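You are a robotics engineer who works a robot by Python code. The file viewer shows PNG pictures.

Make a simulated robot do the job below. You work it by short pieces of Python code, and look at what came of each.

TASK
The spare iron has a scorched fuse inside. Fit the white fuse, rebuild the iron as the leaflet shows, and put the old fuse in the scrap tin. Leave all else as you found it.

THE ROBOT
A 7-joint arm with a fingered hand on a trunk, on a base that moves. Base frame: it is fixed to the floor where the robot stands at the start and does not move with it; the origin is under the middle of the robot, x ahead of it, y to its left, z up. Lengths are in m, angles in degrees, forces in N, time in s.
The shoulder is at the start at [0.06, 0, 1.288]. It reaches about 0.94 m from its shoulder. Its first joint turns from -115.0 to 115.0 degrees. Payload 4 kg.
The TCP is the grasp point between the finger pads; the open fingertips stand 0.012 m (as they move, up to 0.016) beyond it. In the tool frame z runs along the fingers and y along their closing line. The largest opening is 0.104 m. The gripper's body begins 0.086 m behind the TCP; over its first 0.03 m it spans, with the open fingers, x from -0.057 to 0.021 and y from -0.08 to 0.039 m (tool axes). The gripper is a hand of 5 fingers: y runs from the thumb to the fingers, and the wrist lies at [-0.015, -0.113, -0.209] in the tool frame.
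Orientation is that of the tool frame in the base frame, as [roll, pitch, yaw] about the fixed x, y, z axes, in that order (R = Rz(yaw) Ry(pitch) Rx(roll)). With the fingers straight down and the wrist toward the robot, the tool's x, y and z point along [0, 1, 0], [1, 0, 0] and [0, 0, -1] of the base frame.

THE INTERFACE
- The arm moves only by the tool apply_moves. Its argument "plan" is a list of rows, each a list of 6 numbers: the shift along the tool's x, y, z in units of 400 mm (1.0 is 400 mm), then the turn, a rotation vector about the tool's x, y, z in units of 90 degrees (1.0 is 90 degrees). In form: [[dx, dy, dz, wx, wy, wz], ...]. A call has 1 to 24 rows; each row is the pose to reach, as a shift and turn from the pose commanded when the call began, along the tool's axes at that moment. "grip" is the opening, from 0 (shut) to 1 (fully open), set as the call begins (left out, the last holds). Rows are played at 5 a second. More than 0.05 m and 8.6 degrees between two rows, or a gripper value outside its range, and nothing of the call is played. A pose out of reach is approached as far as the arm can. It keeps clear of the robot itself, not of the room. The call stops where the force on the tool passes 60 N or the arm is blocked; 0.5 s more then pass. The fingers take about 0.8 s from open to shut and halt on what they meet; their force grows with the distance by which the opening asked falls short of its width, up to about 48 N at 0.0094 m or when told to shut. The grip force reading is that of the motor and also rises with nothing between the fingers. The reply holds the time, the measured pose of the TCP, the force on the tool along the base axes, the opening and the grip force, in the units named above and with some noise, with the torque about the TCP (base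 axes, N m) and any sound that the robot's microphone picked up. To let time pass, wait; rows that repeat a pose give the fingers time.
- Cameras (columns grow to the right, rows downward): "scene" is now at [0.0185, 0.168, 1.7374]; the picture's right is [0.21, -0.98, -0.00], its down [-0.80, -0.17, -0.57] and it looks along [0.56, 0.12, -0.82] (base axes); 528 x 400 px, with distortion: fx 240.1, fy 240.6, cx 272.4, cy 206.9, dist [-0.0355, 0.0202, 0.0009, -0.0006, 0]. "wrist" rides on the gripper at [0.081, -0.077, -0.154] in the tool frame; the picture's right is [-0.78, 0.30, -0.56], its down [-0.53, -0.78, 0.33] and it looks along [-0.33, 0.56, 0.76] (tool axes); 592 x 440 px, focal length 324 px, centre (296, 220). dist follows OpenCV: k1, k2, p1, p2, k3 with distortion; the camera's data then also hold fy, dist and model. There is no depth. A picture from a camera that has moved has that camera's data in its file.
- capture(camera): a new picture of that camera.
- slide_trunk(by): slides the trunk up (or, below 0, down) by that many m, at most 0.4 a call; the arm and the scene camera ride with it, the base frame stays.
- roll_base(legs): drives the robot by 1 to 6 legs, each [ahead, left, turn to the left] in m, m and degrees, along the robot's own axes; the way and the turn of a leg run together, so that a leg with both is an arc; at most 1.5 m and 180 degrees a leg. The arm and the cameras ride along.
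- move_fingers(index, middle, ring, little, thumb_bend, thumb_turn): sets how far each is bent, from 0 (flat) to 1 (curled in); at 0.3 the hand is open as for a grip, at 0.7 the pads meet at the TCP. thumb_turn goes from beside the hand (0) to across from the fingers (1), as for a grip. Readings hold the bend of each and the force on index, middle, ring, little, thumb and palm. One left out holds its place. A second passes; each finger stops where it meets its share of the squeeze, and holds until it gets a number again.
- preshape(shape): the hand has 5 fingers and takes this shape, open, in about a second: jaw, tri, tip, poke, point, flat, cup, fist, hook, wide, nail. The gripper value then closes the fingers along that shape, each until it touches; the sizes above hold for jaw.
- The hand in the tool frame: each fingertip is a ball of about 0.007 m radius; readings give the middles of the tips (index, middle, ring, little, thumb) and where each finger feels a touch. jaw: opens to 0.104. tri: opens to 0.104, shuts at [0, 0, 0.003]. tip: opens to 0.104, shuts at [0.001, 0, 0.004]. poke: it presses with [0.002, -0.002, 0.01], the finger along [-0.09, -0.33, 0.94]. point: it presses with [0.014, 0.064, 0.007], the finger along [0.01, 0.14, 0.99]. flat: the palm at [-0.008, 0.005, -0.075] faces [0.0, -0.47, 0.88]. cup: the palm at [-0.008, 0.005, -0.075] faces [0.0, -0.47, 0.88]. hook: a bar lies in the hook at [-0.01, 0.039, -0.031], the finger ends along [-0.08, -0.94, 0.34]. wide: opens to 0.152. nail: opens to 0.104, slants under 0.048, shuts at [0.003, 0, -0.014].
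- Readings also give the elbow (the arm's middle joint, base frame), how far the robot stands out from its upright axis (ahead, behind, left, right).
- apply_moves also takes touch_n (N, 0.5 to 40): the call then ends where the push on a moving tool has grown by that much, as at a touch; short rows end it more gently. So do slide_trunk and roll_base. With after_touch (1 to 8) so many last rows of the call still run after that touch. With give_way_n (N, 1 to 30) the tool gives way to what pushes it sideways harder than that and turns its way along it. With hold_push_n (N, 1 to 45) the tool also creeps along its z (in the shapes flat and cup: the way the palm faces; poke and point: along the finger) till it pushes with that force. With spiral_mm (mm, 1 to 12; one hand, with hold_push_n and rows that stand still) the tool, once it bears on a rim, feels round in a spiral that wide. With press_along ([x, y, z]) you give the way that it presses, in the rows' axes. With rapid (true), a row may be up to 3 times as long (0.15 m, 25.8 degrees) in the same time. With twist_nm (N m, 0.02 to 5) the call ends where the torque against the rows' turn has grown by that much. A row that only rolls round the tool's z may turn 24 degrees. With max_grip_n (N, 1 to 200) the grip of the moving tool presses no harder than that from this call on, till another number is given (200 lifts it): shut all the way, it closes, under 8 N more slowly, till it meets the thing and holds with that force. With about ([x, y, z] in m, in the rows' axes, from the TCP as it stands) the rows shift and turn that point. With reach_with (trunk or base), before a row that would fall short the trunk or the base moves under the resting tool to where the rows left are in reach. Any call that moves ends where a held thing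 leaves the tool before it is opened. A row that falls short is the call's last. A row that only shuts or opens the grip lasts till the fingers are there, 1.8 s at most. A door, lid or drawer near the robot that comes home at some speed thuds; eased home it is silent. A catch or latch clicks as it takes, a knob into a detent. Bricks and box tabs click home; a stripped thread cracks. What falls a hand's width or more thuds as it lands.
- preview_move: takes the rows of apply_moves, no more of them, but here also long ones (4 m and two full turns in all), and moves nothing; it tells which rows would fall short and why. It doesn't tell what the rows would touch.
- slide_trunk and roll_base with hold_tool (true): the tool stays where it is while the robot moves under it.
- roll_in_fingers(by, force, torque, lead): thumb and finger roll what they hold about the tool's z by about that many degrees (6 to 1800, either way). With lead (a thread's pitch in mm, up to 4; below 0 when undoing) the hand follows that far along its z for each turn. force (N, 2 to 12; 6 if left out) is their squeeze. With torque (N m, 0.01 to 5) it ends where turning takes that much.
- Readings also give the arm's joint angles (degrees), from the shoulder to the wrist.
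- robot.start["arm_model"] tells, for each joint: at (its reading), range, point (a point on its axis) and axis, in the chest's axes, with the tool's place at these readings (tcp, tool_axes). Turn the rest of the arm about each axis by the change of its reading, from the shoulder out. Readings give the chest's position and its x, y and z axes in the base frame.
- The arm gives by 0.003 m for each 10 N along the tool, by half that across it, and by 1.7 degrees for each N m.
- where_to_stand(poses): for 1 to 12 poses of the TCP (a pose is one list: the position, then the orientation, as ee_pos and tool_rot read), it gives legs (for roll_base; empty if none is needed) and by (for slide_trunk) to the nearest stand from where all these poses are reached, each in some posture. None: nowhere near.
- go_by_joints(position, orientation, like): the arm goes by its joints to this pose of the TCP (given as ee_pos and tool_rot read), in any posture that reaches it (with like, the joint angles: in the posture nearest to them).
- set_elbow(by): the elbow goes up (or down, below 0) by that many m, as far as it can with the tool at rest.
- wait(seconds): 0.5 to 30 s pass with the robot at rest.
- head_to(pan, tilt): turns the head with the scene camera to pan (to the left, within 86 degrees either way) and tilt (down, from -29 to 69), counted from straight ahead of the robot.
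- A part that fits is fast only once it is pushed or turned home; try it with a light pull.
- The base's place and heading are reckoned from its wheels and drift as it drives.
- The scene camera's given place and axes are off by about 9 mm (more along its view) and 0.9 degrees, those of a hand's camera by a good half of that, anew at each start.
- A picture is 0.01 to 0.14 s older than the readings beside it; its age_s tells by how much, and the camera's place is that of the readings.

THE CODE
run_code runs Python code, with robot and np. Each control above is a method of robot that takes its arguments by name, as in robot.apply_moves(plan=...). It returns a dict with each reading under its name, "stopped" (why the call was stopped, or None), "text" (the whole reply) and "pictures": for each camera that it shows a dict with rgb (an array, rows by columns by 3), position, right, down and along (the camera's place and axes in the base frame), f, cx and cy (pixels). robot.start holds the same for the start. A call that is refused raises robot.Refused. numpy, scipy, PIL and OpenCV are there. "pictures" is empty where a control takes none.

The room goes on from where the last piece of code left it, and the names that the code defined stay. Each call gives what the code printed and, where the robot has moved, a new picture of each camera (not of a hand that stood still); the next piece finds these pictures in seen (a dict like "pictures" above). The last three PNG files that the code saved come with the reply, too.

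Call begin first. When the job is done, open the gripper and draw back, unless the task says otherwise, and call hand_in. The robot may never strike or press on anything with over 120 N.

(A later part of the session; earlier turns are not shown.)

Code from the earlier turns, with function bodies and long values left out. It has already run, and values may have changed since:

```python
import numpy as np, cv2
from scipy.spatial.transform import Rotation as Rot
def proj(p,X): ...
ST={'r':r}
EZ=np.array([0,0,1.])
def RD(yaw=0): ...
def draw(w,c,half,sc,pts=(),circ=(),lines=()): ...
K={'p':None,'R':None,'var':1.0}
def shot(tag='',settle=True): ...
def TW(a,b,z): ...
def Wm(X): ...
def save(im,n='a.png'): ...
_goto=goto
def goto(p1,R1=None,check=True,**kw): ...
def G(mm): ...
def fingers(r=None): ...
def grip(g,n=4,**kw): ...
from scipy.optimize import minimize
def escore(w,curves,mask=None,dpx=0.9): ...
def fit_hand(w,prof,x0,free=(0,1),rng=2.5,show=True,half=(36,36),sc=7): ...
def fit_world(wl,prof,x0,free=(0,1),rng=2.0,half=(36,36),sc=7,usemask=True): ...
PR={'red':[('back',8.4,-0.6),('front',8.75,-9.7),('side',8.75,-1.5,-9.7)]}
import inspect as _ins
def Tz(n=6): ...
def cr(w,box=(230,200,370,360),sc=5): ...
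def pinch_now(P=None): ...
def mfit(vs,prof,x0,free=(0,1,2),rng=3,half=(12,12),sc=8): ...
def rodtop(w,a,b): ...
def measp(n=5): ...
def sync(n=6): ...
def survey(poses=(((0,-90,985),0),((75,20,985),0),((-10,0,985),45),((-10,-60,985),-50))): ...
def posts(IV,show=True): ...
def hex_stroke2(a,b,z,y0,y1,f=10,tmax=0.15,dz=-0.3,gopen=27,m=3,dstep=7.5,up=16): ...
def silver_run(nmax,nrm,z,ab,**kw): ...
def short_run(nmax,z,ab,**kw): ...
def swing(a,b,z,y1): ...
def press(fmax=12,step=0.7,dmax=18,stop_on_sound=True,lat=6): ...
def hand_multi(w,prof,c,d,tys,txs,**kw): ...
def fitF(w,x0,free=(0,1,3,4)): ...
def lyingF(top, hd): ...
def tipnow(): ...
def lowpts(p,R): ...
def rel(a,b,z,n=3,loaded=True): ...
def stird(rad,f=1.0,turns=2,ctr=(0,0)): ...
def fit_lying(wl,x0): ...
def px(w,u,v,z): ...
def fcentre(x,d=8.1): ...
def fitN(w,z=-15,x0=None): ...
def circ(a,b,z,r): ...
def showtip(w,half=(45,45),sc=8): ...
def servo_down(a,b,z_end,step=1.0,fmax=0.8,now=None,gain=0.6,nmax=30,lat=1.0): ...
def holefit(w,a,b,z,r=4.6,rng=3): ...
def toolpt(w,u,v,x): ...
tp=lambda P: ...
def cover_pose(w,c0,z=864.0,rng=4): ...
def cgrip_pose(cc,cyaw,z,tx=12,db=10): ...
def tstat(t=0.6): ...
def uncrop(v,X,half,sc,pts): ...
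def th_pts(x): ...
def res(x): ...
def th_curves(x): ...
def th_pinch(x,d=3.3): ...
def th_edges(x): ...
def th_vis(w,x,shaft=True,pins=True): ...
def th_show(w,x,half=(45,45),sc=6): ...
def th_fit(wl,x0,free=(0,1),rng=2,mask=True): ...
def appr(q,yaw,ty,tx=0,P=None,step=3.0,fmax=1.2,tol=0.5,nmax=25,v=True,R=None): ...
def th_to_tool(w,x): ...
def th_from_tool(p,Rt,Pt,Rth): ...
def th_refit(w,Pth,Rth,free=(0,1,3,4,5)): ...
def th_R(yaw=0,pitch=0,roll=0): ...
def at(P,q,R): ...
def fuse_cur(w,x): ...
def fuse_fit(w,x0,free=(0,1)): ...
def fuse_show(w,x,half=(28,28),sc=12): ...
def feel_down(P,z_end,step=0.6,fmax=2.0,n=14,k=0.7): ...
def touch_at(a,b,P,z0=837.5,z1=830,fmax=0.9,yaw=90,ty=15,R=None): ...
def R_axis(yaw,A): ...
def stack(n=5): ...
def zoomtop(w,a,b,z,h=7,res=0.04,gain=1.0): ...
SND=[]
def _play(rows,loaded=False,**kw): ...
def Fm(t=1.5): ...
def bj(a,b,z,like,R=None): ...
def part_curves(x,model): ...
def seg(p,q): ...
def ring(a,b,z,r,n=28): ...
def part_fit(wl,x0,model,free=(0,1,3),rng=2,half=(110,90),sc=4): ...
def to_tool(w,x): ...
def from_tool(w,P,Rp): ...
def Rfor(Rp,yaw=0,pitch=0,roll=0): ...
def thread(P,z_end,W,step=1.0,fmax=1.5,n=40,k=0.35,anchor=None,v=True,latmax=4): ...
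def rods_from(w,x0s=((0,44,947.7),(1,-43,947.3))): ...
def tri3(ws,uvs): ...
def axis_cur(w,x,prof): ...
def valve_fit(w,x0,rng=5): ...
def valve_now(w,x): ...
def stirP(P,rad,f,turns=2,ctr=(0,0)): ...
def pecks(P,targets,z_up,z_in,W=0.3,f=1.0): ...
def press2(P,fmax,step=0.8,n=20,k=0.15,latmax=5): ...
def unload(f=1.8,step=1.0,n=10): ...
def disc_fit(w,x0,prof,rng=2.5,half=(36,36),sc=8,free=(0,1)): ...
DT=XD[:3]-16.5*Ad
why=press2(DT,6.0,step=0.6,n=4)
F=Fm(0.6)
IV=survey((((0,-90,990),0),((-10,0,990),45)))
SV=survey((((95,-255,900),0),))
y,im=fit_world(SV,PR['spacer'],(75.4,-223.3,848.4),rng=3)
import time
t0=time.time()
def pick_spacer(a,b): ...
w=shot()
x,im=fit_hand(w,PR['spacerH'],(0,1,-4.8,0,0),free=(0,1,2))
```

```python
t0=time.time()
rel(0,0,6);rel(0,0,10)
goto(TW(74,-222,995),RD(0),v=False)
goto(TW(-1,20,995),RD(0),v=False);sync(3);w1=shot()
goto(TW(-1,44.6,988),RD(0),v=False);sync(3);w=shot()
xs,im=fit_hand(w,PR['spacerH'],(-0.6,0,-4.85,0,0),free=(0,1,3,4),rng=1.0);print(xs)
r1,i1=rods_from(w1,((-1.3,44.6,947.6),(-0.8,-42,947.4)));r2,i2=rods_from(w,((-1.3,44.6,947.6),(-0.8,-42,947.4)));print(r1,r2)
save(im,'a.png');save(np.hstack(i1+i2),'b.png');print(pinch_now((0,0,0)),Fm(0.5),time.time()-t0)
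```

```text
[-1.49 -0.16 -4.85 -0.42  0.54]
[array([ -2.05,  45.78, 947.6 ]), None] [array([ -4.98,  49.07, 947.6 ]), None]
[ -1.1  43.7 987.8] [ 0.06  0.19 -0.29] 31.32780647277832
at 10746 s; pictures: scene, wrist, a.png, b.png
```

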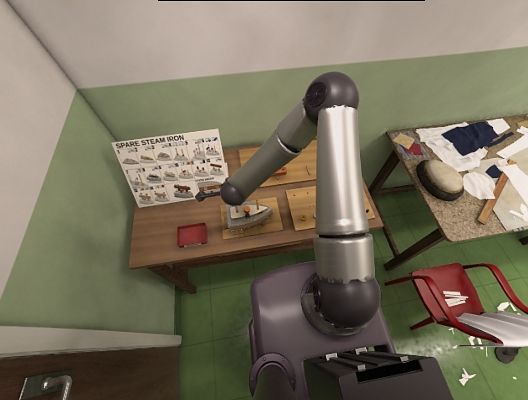

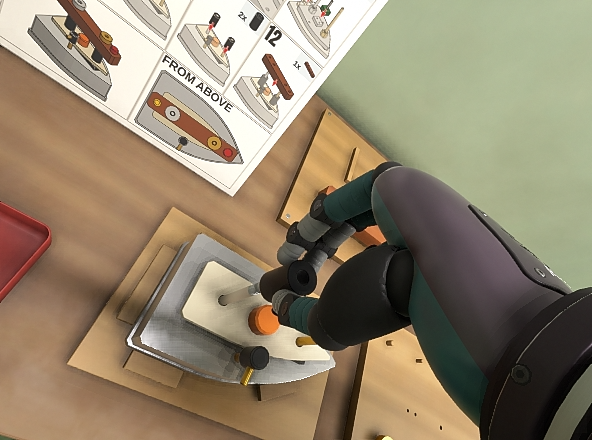

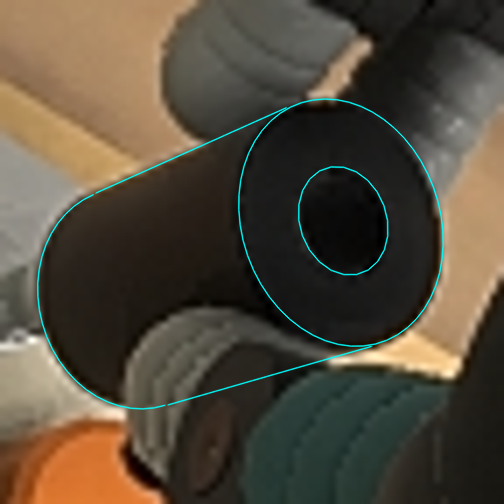

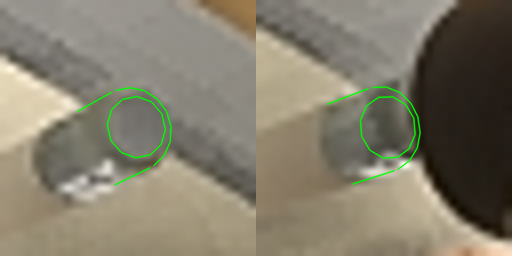

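```python
t0=time.time()
def bottom(xs,L): 
    A=Rot.from_rotvec([xs[4],xs[3],0],degrees=True).apply([0,0,-1]);return np.array(xs[:3])-L*A
PB=bottom(xs,35.8);print(PB)
why=appr((-1.8,45.4,950),0,0,P=PB,step=4,nmax=4)
why=thread(PB,942,0.2,step=1.5,anchor=(-1.8,45.4),n=10)
print(time.time()-t0)
```

```text
[-1.7524 -0.4974 30.9474]
  appr there [ -0.2  43.8 954.6][-0.4 -0.1 -0.2] [ -2.6  44.6 951.2][-0.2  0.2 -0.2] [ -1.8  46.1 950. ][-0.1 -0.  -0.3]
  end 
   [ -1.8  46.1 950. ][ 0.   0.1 -0.1]
   [ -2.   45.4 947.6][0.  0.2 0.2]
   [ -2.6  44.9 946.8][0.1 0.  0.5]
   [ -1.   46.4 944.9][ 0.3 -0.4 -0.2]
   [ -1.7  46.5 943.7][ 0.3 -0.3  0.3]
   [ -1.7  44.4 941.8][ 0.  -0.2  0.3]
76.53269219398499
at 10787 s; pictures: scene, wrist
```

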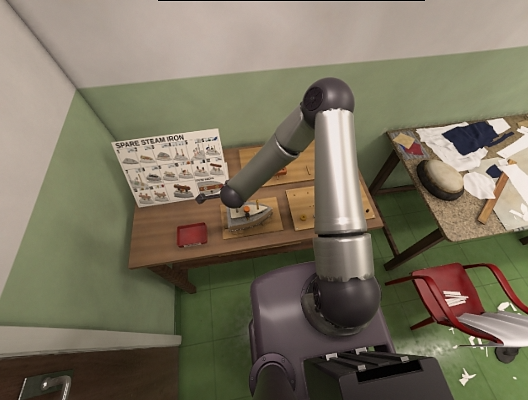

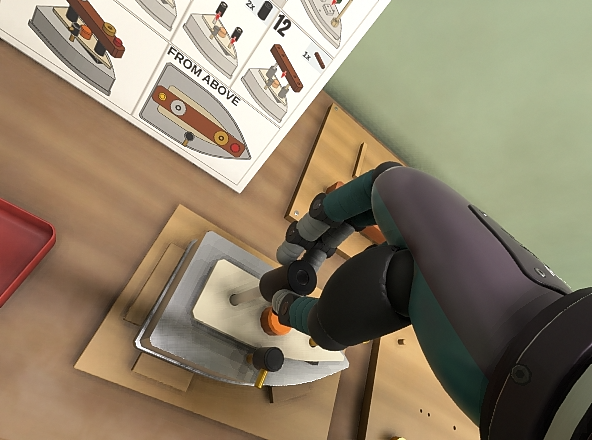

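```python
t0=time.time()
def down(P,q,R=None,tn=3,step=0.004):
    R=RD(0) if R is None else R
    r=goto(*at(P,q,R),check=False,v=False,touch_n=tn);F=Fm(0.5);sync(2)
    print('  down',pinch_now(P),F.round(1),ST['r']['stopped'] or (r and r.get('stopped')),'%.0fs'%(time.time()-t0));return F
for z in (930,905,881):
    F=down(PB,(-1.6,45.2,z))
    if np.linalg.norm(F)>2: break
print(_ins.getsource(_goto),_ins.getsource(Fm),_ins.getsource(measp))
```

```text
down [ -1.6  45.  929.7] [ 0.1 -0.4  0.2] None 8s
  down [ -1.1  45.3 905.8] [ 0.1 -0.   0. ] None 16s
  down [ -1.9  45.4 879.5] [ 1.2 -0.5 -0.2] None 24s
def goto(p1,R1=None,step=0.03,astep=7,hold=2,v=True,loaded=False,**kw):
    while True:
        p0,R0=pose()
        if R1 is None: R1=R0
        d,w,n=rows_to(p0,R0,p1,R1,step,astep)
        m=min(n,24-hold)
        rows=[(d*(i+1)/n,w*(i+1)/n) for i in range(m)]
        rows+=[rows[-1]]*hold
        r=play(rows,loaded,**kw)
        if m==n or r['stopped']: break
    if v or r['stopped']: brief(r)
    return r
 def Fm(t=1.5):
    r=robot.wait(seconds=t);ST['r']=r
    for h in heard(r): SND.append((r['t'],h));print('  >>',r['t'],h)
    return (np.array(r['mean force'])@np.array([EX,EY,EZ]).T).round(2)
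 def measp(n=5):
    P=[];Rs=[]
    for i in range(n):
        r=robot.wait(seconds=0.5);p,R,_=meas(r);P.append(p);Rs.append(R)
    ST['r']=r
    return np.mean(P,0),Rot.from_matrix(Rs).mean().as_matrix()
at 10796 s; pictures: scene, wrist
```

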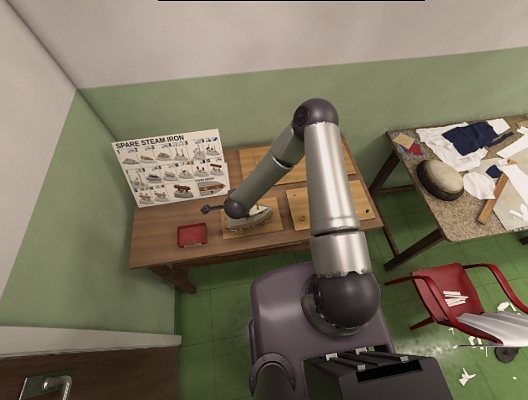

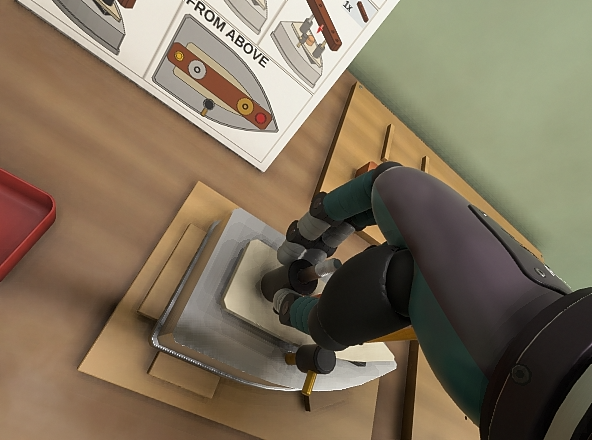

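```python
t0=time.time()
def seat(P,fz=1.5,step=1.5,n=6):
    for i in range(n):
        rel(0,0,-step);F=Fm(0.5);print('  seat',pinch_now(P),F.round(1))
        if F[2]>fz: break
    return F
seat(PB)
grip(G(33),n=5);print(Fm(0.5));sync(2)
p=pinch_now((0,0,0));goto(TW(p[0],p[1],990),RD(0),v=False,touch_n=3);print(Fm(0.5),ST['r']['stopped'])
wA=shot()
goto(TW(-1,-70,990),RD(0),v=False);sync(2);wB=shot()
rr,ii=rods_from(wB,((-1.3,44.6,947.6),(-0.8,-42,947.4)));print(rr)
goto(TW(95,-300,990),RD(0),v=False)
goto(TW(95,-446,900),RD(0),v=False);sync(3);w=shot()
x,im=fit_world(w,PR['spacer'],(76.5,-413.4,848.4),rng=3);print(x)
save(im,'a.png');save(np.hstack(ii),'b.png');save(wB['rgb'],'c.png');print(time.time()-t0)
```

```text
seat [ -1.9  45.4 878. ] [ 0.8 -0.3 -0. ]
  seat [ -1.9  45.4 876.5] [ 1.  -0.1  0.3]
  seat [ -1.9  45.4 875. ] [ 0.8 -0.5  0.3]
  seat [ -1.9  45.4 873.5] [0.7 0.5 1.2]
  seat [ -1.9  45.4 872. ] [ 0.7 -0.   3.3]
[-0.06  0.05  0.27]
[ 0.14  0.14 -0.21] None
[array([ -1.49,  44.5 , 947.6 ]), array([ -0.94, -41.67, 947.4 ])]
[  77.02 -412.39  848.4 ]
54.04242277145386
at 10819 s; pictures: scene, wrist, a.png, b.png, c.png
```

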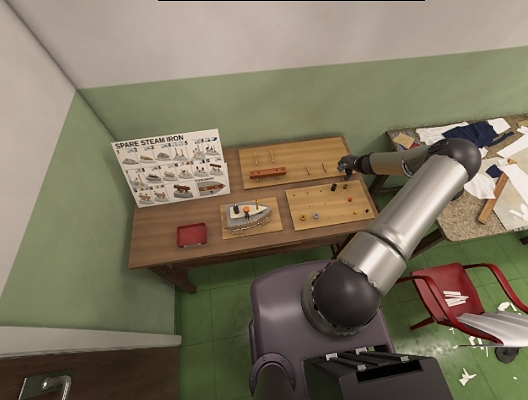

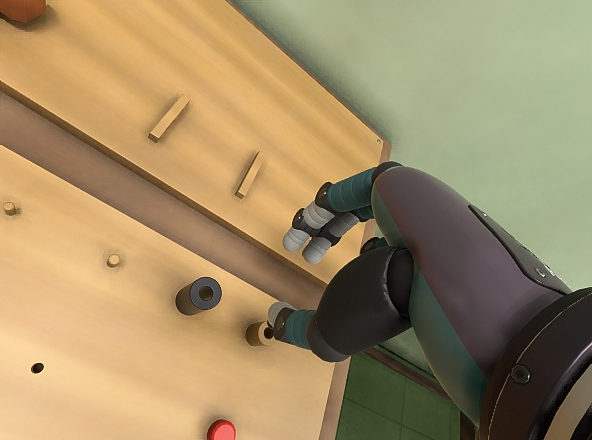

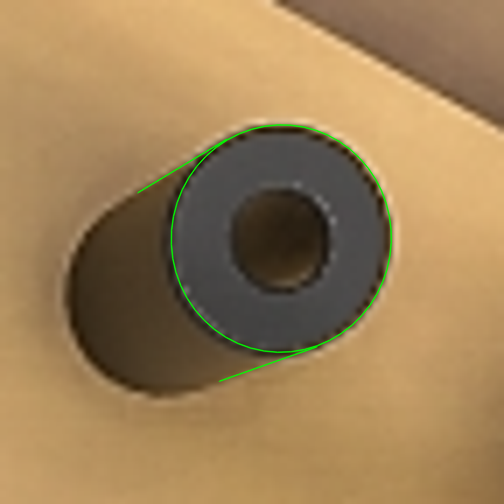

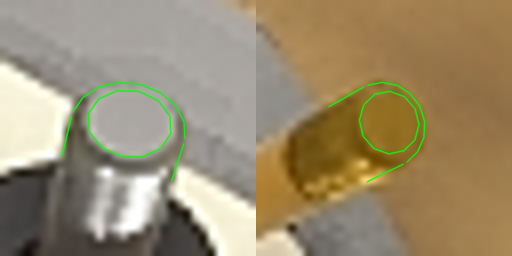

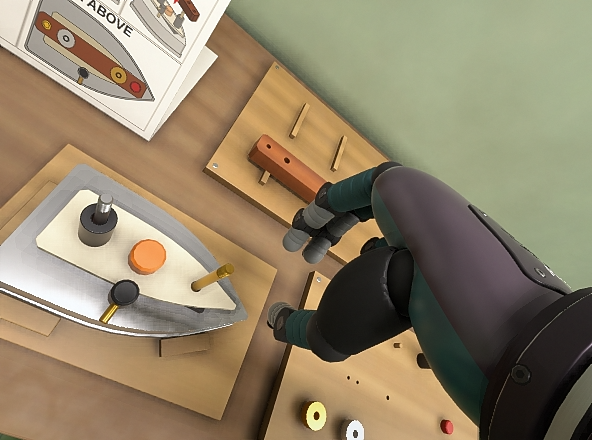

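```python
t0=time.time()
a,b=77.0,-412.6
goto(TW(a-1,b,880),RD(0),v=False);sync(2)
goto(TW(a-1,b,858),RD(0),v=False);sync(3)
F=down((0,0,0),(a-1,b,843.6),tn=2)
F0=Fm(0.5);grip(G(13),n=8,max_grip_n=8);F1=Fm(0.6);print('F',F0.round(1),F1.round(1));fingers();sync(2)
if ST['r']['finger forces'][4]>3:
    for dz in (3,4,8): rel(0,0,dz)
    print(Fm(0.5))
    goto(TW(a,b,995),RD(0),v=False)
    goto(TW(-1,-60,995),RD(0),v=False);sync(2);w1=shot()
    xs,im=fit_hand(w1,PR['spacerH'],(-0.6,0,-4.85,0,0),free=(0,1,3,4),rng=2.0);print(xs)
    r1,i1=rods_from(w1,((-1.3,44.6,947.6),(-0.8,-42,947.4)));print(r1)
    save(im,'a.png');save(np.hstack(i1),'b.png')
print(time.time()-t0)
```

```text
down [  76.6 -412.2  843. ] [ 0.3  0.3 -0.1] None 12s
F [-0.  -0.1  0. ] [-0.6  0.2 -0.2]
  tips [[8.6, 12.1, 4.5], [-9.2, 13.8, 4.3], [-1.4, -15.0, 3.1]] w 0.0149 g 8.0 [3.5, 3.3, 0.1, 0.1, 6.5, 0.0] ['touch: [[0.0054, 0.008, 0.0041], [-0.0081, 0.0088, 0.0035], -, -, [-0.001, -0.0095, 0.0036]]']
[-0.02  0.14 -0.11]
[-1.87  1.07 -4.85  0.23  0.97]
[array([ -0.77,  44.55, 947.6 ]), array([  0.12, -41.97, 947.4 ])]
46.10138297080994
at 10841 s; pictures: scene, wrist, a.png, b.png
```

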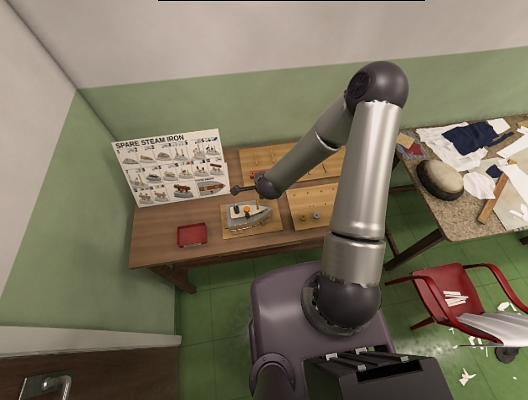

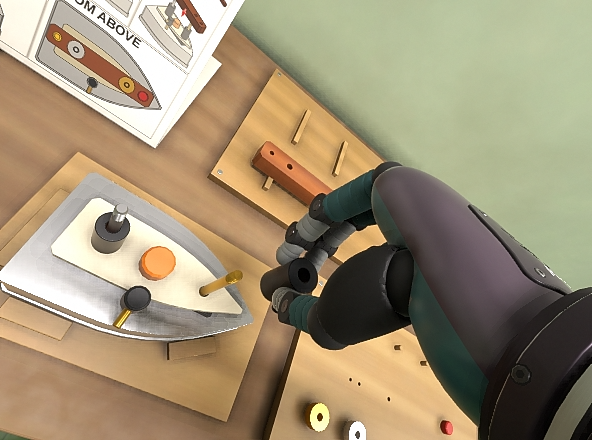

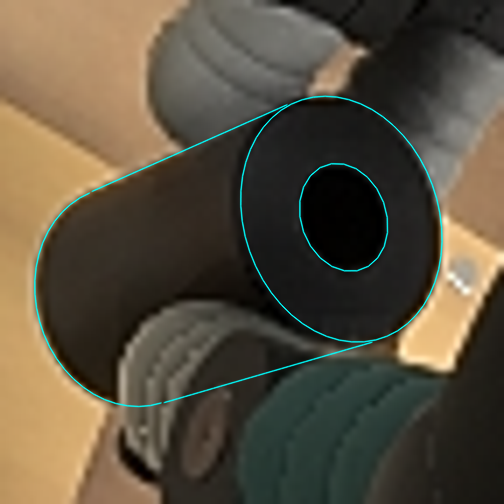

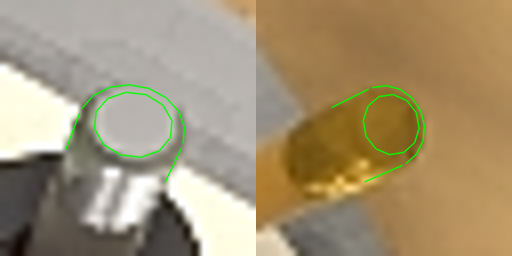

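```python
t0=time.time()
PB=bottom(xs,35.8);print(PB);q=(-0.5,-41.8)
goto(*at(PB,(*q,956),RD(0)),v=False);sync(3)
F=down(PB,(*q,950),tn=2)
F=down(PB,(*q,943),tn=2)
ok=np.linalg.norm(F)<1.5 and pinch_now(PB)[2]<945
if ok:
    for z in (920,898,879):
        F=down(PB,(*q,z))
        if np.linalg.norm(F)>2: ok=False;break
if ok: seat(PB)
print(time.time()-t0)
```

```text
[-1.7263  0.4639 30.9446]
  down [ -0.1 -40.6 950.8] [-0.1  0.  -0.4] None 10s
  down [  0.2 -41.7 943.2] [ 0.6 -0.2 -0.2] None 17s
stop stopped in row 1: the force on the tool changed by as much as was asked; the commanded pose now lies on the row's line, as far along as the tool got | cmd [ -1.3 -40.5 960.8] meas [ -1.3 -40.5 960.8] [ 0.04 -0.08  0.02] | F [ 0.5 -0.4  0.3] T [0.03, -0.03, -0.02] | w 0.0119 g 7.5 [3.2, 4.3, 0.1, 0.1, 6.8, 0.0] ['touch: [[0.0061, 0.0078, 0.0043], [-0.007, 0.01, 0.0046], -, -, [-0.0007, -0.0105, 0.0032]]', "stopped in row 1: the force on the tool changed by as much as was asked; the commanded pose now lies on the row's line, as far along as the tool got"]
  down [ -0.6 -42.1 930. ] [ 0.2  0.  -0.2] stopped in row 1: the force on the tool changed by as much as was asked; the commanded pose now lies on the row's line, as far along as the tool got 25s
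  down [ -0.5 -42.2 897.9] [ 0.5 -0.2 -0.1] None 34s
  down [ -0.5 -41.4 878.5] [-0.3 -0.4  0.5] None 42s
  seat [ -0.5 -41.4 877. ] [ 0.1 -0.5 -0.2]
  seat [ -0.5 -41.4 875.5] [ 0.2  0.1 -0.5]
  seat [ -0.5 -41.4 874. ] [-0.3 -0.2  0.2]
  seat [ -0.5 -41.4 872.5] [-0.3  0.1  3. ]
60.58146286010742
at 10865 s; pictures: scene, wrist
```

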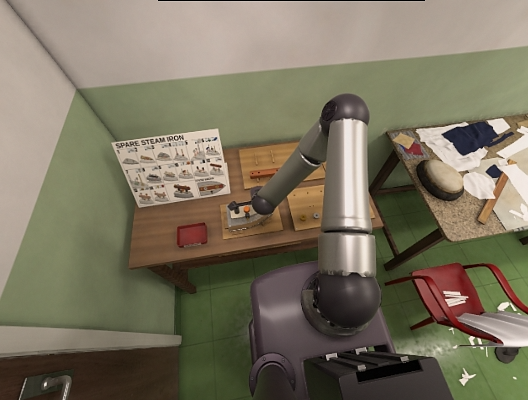

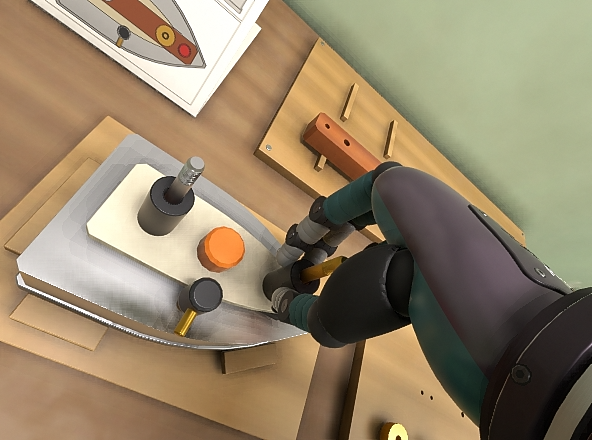

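```python
t0=time.time()
grip(G(33),n=5);sync(2)
p=pinch_now((0,0,0));goto(TW(p[0],p[1],990),RD(0),v=False,touch_n=3);print(Fm(0.5),ST['r']['stopped'])
goto(TW(-1,-75,985),RD(0),v=False);sync(2);wB=shot()
ims=[]
for x0 in ((-1.3,44.6,911),(-0.5,-42,911)):
    x,im=fit_world(wB,PR['spacer'],x0,free=(0,1,2),rng=2,usemask=False,half=(25,25),sc=6);print(x);ims.append(im)
save(np.hstack(ims),'a.png')
robot.slide_trunk(by=-0.06,hold_tool=True);sync(2)
goto(TW(190,-190,930),RD(0),v=False);sync(3);h1=shot()
goto(TW(209,-121,900),RD(0),v=False);sync(3);h2=shot()
save(h1['rgb'],'b.png');print(ST['r']['chest'] if 'chest' in ST['r'] else ST['r'].keys())
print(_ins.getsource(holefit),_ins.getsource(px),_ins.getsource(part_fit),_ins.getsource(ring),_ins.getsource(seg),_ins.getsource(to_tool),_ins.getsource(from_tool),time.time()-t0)
```

```text
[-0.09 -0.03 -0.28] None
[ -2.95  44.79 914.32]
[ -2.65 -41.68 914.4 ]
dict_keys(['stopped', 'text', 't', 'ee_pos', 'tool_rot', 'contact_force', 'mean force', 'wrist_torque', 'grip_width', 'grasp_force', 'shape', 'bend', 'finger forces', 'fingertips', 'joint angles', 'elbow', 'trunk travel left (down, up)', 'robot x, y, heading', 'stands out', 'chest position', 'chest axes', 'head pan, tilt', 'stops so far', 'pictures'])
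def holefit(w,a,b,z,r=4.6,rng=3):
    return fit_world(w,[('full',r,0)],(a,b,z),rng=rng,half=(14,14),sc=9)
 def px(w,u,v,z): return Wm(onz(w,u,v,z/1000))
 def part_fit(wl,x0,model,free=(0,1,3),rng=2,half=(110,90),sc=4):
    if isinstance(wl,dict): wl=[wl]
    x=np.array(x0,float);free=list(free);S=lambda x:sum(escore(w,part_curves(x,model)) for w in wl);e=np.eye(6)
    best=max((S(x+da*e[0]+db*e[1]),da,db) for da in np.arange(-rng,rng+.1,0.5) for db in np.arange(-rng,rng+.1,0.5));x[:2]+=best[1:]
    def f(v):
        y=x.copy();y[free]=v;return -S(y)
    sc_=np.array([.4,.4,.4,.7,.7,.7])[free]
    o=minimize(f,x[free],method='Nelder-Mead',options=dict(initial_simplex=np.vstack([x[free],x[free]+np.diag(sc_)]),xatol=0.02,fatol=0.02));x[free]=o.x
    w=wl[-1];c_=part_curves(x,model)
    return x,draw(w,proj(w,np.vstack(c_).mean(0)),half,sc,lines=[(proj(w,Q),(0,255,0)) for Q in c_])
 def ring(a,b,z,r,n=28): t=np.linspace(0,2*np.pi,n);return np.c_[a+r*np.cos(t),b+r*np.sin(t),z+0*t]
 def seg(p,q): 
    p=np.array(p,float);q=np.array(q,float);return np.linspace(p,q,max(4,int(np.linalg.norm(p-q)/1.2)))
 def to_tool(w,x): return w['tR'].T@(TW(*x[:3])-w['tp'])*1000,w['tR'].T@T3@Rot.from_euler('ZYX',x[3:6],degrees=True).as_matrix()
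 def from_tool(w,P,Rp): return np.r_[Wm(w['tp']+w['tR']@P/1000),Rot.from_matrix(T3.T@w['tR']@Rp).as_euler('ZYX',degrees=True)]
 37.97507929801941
at 10885 s; pictures: scene, wrist, a.png, b.png
```

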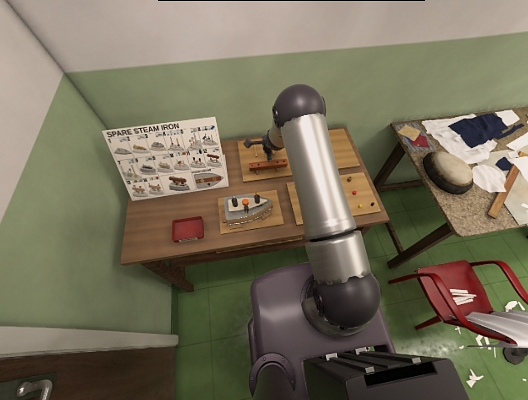

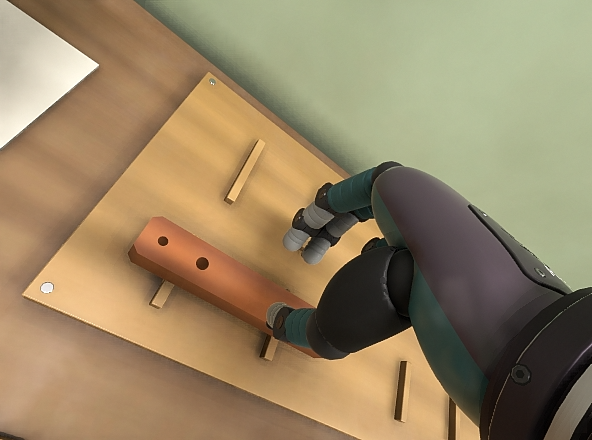

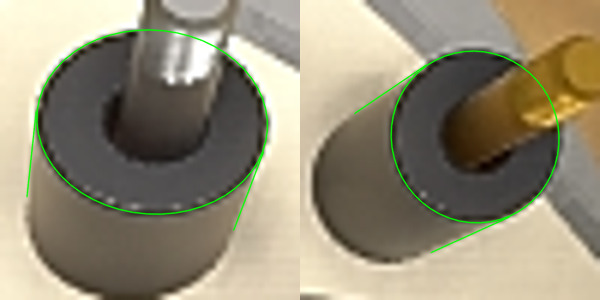

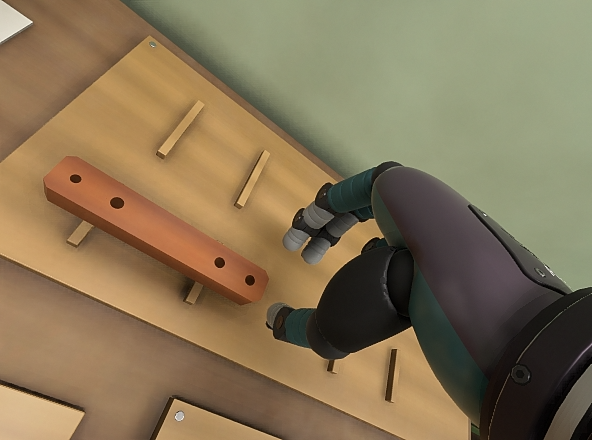

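```python
t0=time.time()
ZH=846.7
H=[];ims=[]
for (u,v),r in (((75.5,178.5),3.2),((117,203),4.6),((219.5,262.5),4.6),((250,280),4.25)):
    q=px(h1,u,v,ZH);x,im=fit_world(h1,[('full',r,0)],(q[0],q[1],ZH),rng=1,half=(14,14),sc=9,usemask=False);H.append(x);ims.append(im);print(x)
H=np.array(H);print('rod spacing',np.linalg.norm(H[1]-H[2]),'yaw',np.degrees(np.arctan2(H[0,0]-H[3,0],H[0,1]-H[3,1])),'mid',(H[1]+H[2])/2)
for (u,v),r in (((163,241),3.2),((202.5,263.5),4.6)):
    q=px(h2,u,v,ZH);x,im=fit_world(h2,[('full',r,0)],(q[0],q[1],ZH),rng=1,half=(14,14),sc=9,usemask=False);ims.append(im);print(x)
save(np.hstack(ims),'a.png')
print([ (u,v,px(h1,u,v,ZH).round(1)) for u,v in ((67,156),(76,157),(268,273),(48,177),(252,293))])
print(time.time()-t0)
```

```text
[207.8  -47.54 846.7 ]
[207.62 -77.45 846.7 ]
[ 206.99 -163.9   846.7 ]
[ 206.8  -193.66  846.7 ]
rod spacing 86.45229551608216 yaw 0.3921084385074276 mid [ 207.305 -120.675  846.7  ]
[208.37 -46.73 846.7 ]
[208.18 -76.56 846.7 ]
[(67, 156, array([219. , -34. , 846.7])), (76, 157, array([221.8, -38.3, 846.7])), (268, 273, array([ 220.9, -206.4,  846.7])), (48, 177, array([199.2, -35. , 846.7])), (252, 293, array([ 198.1, -199.6,  846.7]))]
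6.751293420791626
at 10885 s; pictures: a.png
```

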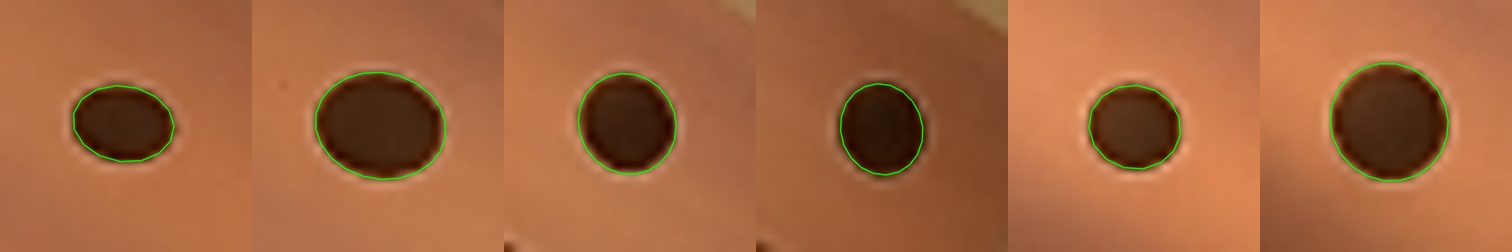

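```python
t0=time.time()
grip(G(48),n=4)
a,b=207.2,-120.5
goto(TW(a,b,865),RD(0),v=False);sync(3)
F=down((0,0,0),(a,b,839.5),tn=2.5)
F0=Fm(0.5);grip(G(20),n=8,max_grip_n=14);F1=Fm(0.6);print('F',F0.round(1),F1.round(1));fingers();sync(3)
def hmeas(w,zt,xy=((73.1,0.5),(43.2,0.5)),rng=2.5):
    out=[];ims=[]
    for (x,y),r in zip(xy,(3.2,4.6)):
        q,im=fit_hand(w,[('full',r,0)],(x,y,zt,0,0),rng=rng,half=(14,14),sc=9);out.append(q[:3]);ims.append(im)
    return np.array(out),np.hstack(ims)
w=shot();zt=-(ZH-pinch_now((0,0,0))[2]);print(zt);o,im=hmeas(w,zt);print(o)
for dz in (3,4,8): rel(0,0,dz)
print(Fm(0.5),Tz());sync(2);w2=shot();o2,im2=hmeas(w2,zt,o[:,:2]);print(o2);save(np.vstack([im,im2]),'a.png');fingers()
print(time.time()-t0)
```

```text
down [ 206.5 -119.7  839.9] [-0.1  0.  -0.1] None 11s
F [-0.   0.   0.1] [-0.   0.2 -0. ]
  tips [[8.7, 20.7, 3.7], [-7.9, 21.7, 3.9], [0.4, -18.2, 3.4]] w 0.0255 g 13.6 [7.1, 6.1, 0.0, 0.1, 13.1, 0.0] ['touch: [[0.0085, 0.0153, 0.0036], [-0.0078, 0.0161, 0.0044], -, -, [-0.0003, -0.0141, 0.0028]]']
-7.0
[[73.41 -0.12 -7.  ]
 [43.39  0.1  -7.  ]]
[ 0.39 -0.01 -0.73] [0.017 0.007 0.007]
[[73.01 -2.23 -7.  ]
 [43.05 -1.7  -7.  ]]
  tips [[9.1, 19.1, 3.9], [-7.4, 19.1, 3.1], [-0.2, -19.6, 2.7]] w 0.0243 g 14.0 [7.7, 5.2, 0.0, 0.0, 12.9, 0.1] ['touch: [[0.0091, 0.0141, 0.0042], [-0.008, 0.0154, 0.0036], -, -, [0.0001, -0.0156, 0.0031]]']
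44.23284864425659
at 10905 s; pictures: scene, wrist, a.png
```

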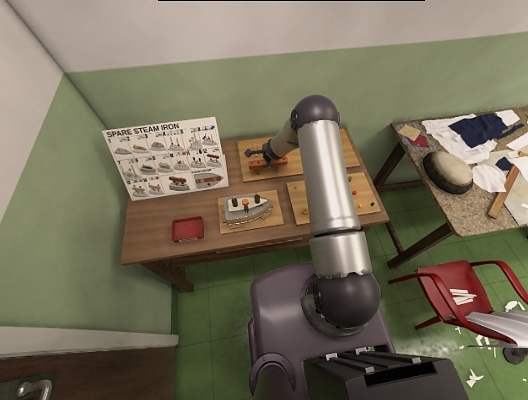

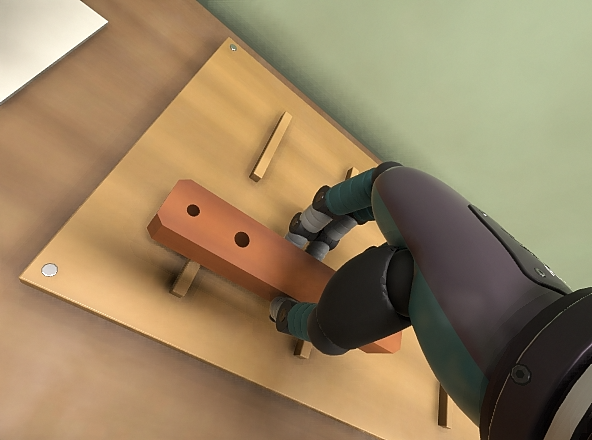

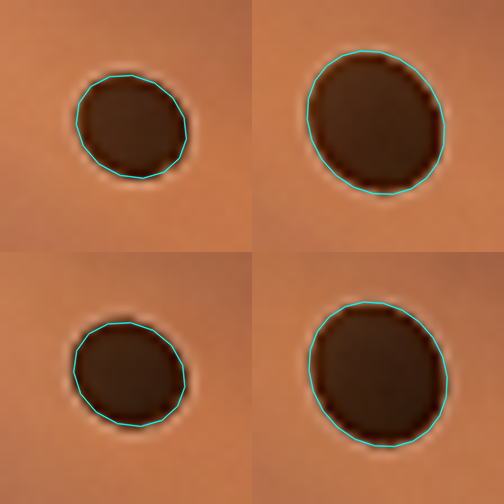

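```python
t0=time.time()
goto(TW(207,-120,990),RD(0),v=False)
goto(TW(60,-70,990),RD(0),v=False)
robot.slide_trunk(by=0.06,hold_tool=True);sync(2)
goto(TW(45,-60,985),RD(0),v=False);sync(3);w=shot()
r1,i1=rods_from(w,((-1.3,44.6,947.6),(-0.8,-42,947.4)));print(r1)
hw,hl,ch,hh=14.0,86.6,4.6,24.0
MH=[ring(0,73.1,0,3.2),ring(0,43.2,0,4.6),seg((hw,hl-ch,0),(hw,28,0)),seg((-hw,hl-ch,0),(-hw,12,0)),seg((-hw,hl-ch,-hh),(-hw,14,-hh)),seg((hw-ch,hl,0),(-hw+ch,hl,0)),
    seg((-hw,-58,0),(-hw,-hl+ch,0)),seg((-hw,-42,-hh),(-hw,-hl+ch,-hh)),seg((-hw+ch,-hl,0),(-hw+ch,-hl,-hh))]
xh,imh=part_fit(h1,(207.3,-120.6,ZH,-0.39,0,0),MH,free=(0,1,3),rng=0.5,half=(130,100),sc=4);print(xh)
p=pinch_now((0,0,0))
x,im=part_fit(w,(p[0]-1,p[1],p[2]+7,0.5,0,0),MH,free=(0,1,2,3,4,5),rng=2,half=(150,110),sc=4);print(x,to_tool(w,x))
save(imh,'a.png');save(im,'b.png');save(np.hstack(i1),'c.png');print(time.time()-t0)
```

```text
[array([ -1.13,  44.98, 947.6 ]), array([ -0.41, -40.96, 947.4 ])]
[ 206.4533 -120.6406  846.7      -0.5809    0.        0.    ]
[ 40.0071 -58.4938 995.2036   0.9002  -1.2765   3.7705] (array([  0.8488,  -3.3171, -10.9507]), array([[ 0.0182,  0.9979, -0.0624],
       [ 0.9996, -0.0194, -0.0188],
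       [-0.02  , -0.062 , -0.9979]]))
44.61890769004822
at 10914 s; pictures: scene, wrist, a.png, b.png, c.png
```

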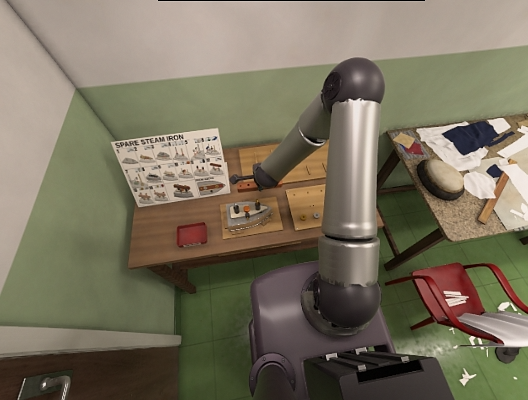

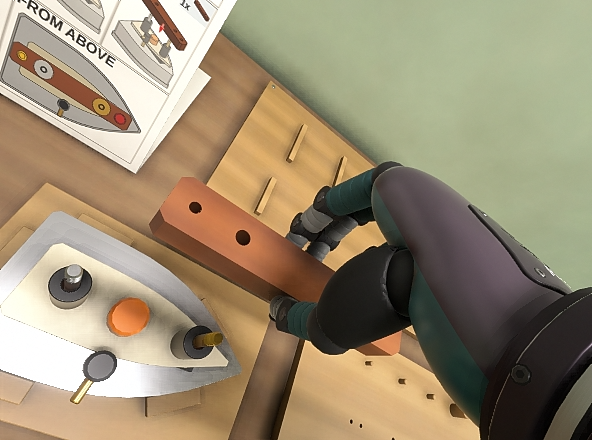

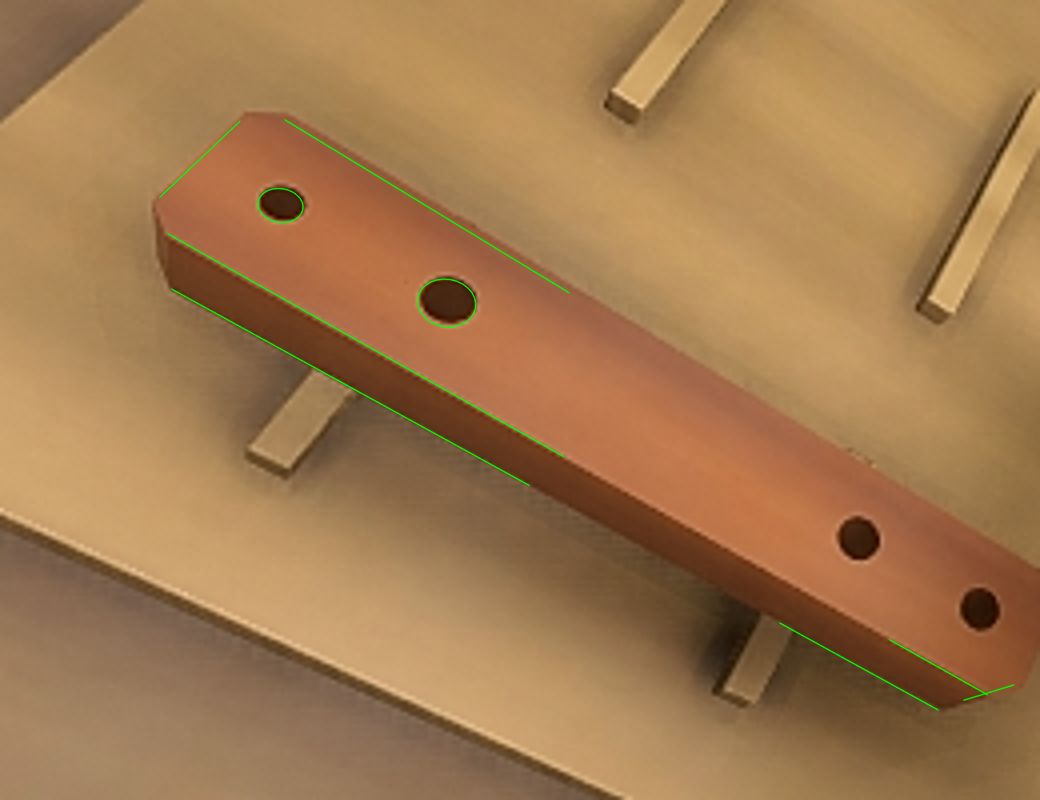

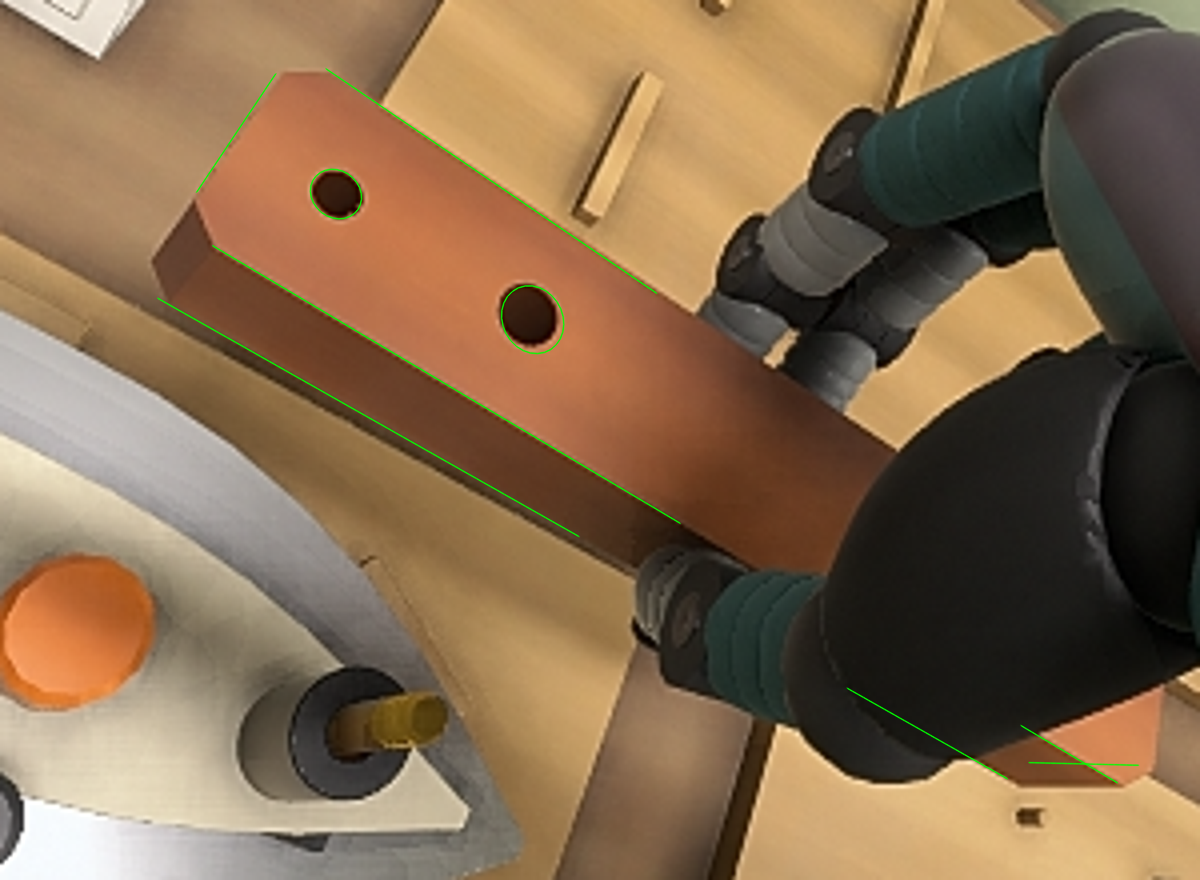

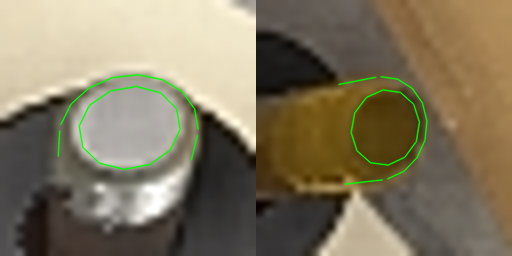

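```python
t0=time.time()
def mh(hw,hl,ch,hh,full=False):
    M=[ring(0,73.1,0,3.2),ring(0,43.2,0,4.4),seg((hw,hl-ch,0),(hw,28,0)),seg((-hw,hl-ch,0),(-hw,12,0)),seg((-hw,hl-ch,-hh),(-hw,16,-hh)),seg((hw-ch,hl,0),(-hw+ch,hl,0)),seg((hw-ch,hl,0),(hw,hl-ch,0)),
    seg((-hw,-hl+ch,0),(-hw,-hl+ch,-hh+3)),seg((-hw+ch,-hl,0),(-hw,-hl+ch,0)),seg((-hw+ch,-hl,0),(-hw+ch+12,-hl,0))]
    if full: M+=[ring(0,-73.0,0,4.1),ring(0,-43.2,0,4.4),seg((hw,0,0),(hw,-hl+ch,0)),seg((-hw,0,0),(-hw,-hl+ch,0)),seg((-hw,0,-hh),(-hw,-hl+ch,-hh))]
    return M
x1=np.array((207.3,-120.6,ZH,-0.39,0,0))
o=minimize(lambda v:-escore(h1,part_curves(x1+[v[4],v[5],0,0,0,0],mh(*v[:4],True))),[15,86.8,5,24,0,0],method='Nelder-Mead',options=dict(initial_simplex=np.vstack([[15,86.8,5,24,0,0],np.array([15,86.8,5,24,0,0])+np.eye(6)*0.4]),xatol=0.03,fatol=0.05));print(o.x)
DIM=o.x[:4];MH=mh(*DIM)
def hfit(w,P0=(0.2,-1.0,-7.5),rng=1.0):
    x0=np.r_[Wm(w['tp']+w['tR']@np.array(P0)/1000),0,0,0];best=None
    for yw in (0,1.2):
      for rl in (0,1.5):
        x0[3]=yw;x0[5]=rl
        x,im=part_fit(w,x0,MH,free=(0,1,2,3,4,5),rng=rng,half=(150,110),sc=4);s=escore(w,part_curves(x,MH));print(x.round(2),round(s,1))
        if best is None or s>best[0]: best=(s,x,im)
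    return best[1:]
x,im=hfit(w);print(to_tool(w,x));save(im,'b.png');print(time.time()-t0)
```

```text
[14.9522 87.4457  4.6433 23.6268 -0.0414 -0.064 ]
[ 42.77 -59.53 991.21  -0.18  -0.19   0.57] 528.3
[ 42.76 -59.52 991.26  -0.18  -0.22   0.55] 528.4
[ 42.8  -59.52 991.22  -0.19  -0.16   0.48] 528.3
[ 42.77 -59.53 991.24  -0.19  -0.21   0.53] 528.4
(array([-0.1927, -0.5608, -6.9868]), array([[-0.0008,  1.    , -0.0054],
       [ 1.    ,  0.0008, -0.0013],
       [-0.0013, -0.0054, -1.    ]]))
41.43472743034363
at 10914 s; pictures: b.png
```

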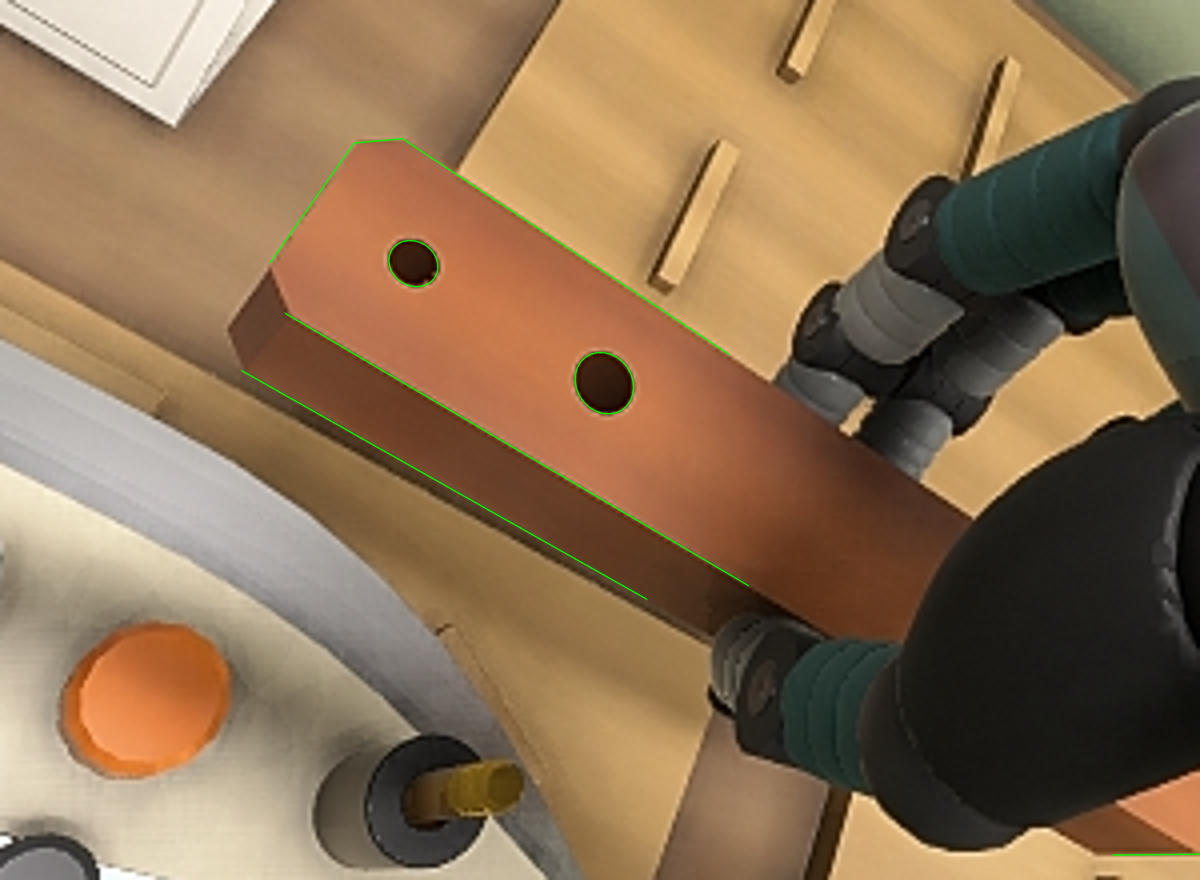

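```python
t0=time.time()
PHB=np.array([-0.1,-0.5,16.8]);RH=RD(0.45);q=(-0.85,1.65)
goto(*at(PHB,(*q,965),RH),v=False);sync(3)
goto(*at(PHB,(*q,953),RH),v=False);sync(3);print(pinch_now(PHB),Fm(0.5))
F=down(PHB,(*q,949.5),RH,tn=2)
F=down(PHB,(*q,944),RH,tn=2);print(Tz())
w=shot();o,im=hmeas(w,-7.0,((72.9,-0.5),(43,-0.5)),rng=1.5);print(o)
save(cr(w,(215,225),(90,70),6) if False else draw(w,proj(w,TW(-1,44.8,950)),(80,60),7),'a.png');print(time.time()-t0)
```

```text
[ -1.1   1.8 953.5] [ 0.07 -0.29 -1.18]
  down [  0.2   2.3 948.6] [ 0.2 -0.  -0.6] None 16s
  down [ -0.8   1.6 943.4] [ 0.3 -0.3 -0.5] None 23s
[ 0.003 -0.017 -0.007]
[[73.08 -0.87 -7.  ]
 [43.23 -0.82 -7.  ]]
33.34581136703491
at 10928 s; pictures: scene, wrist, a.png
```

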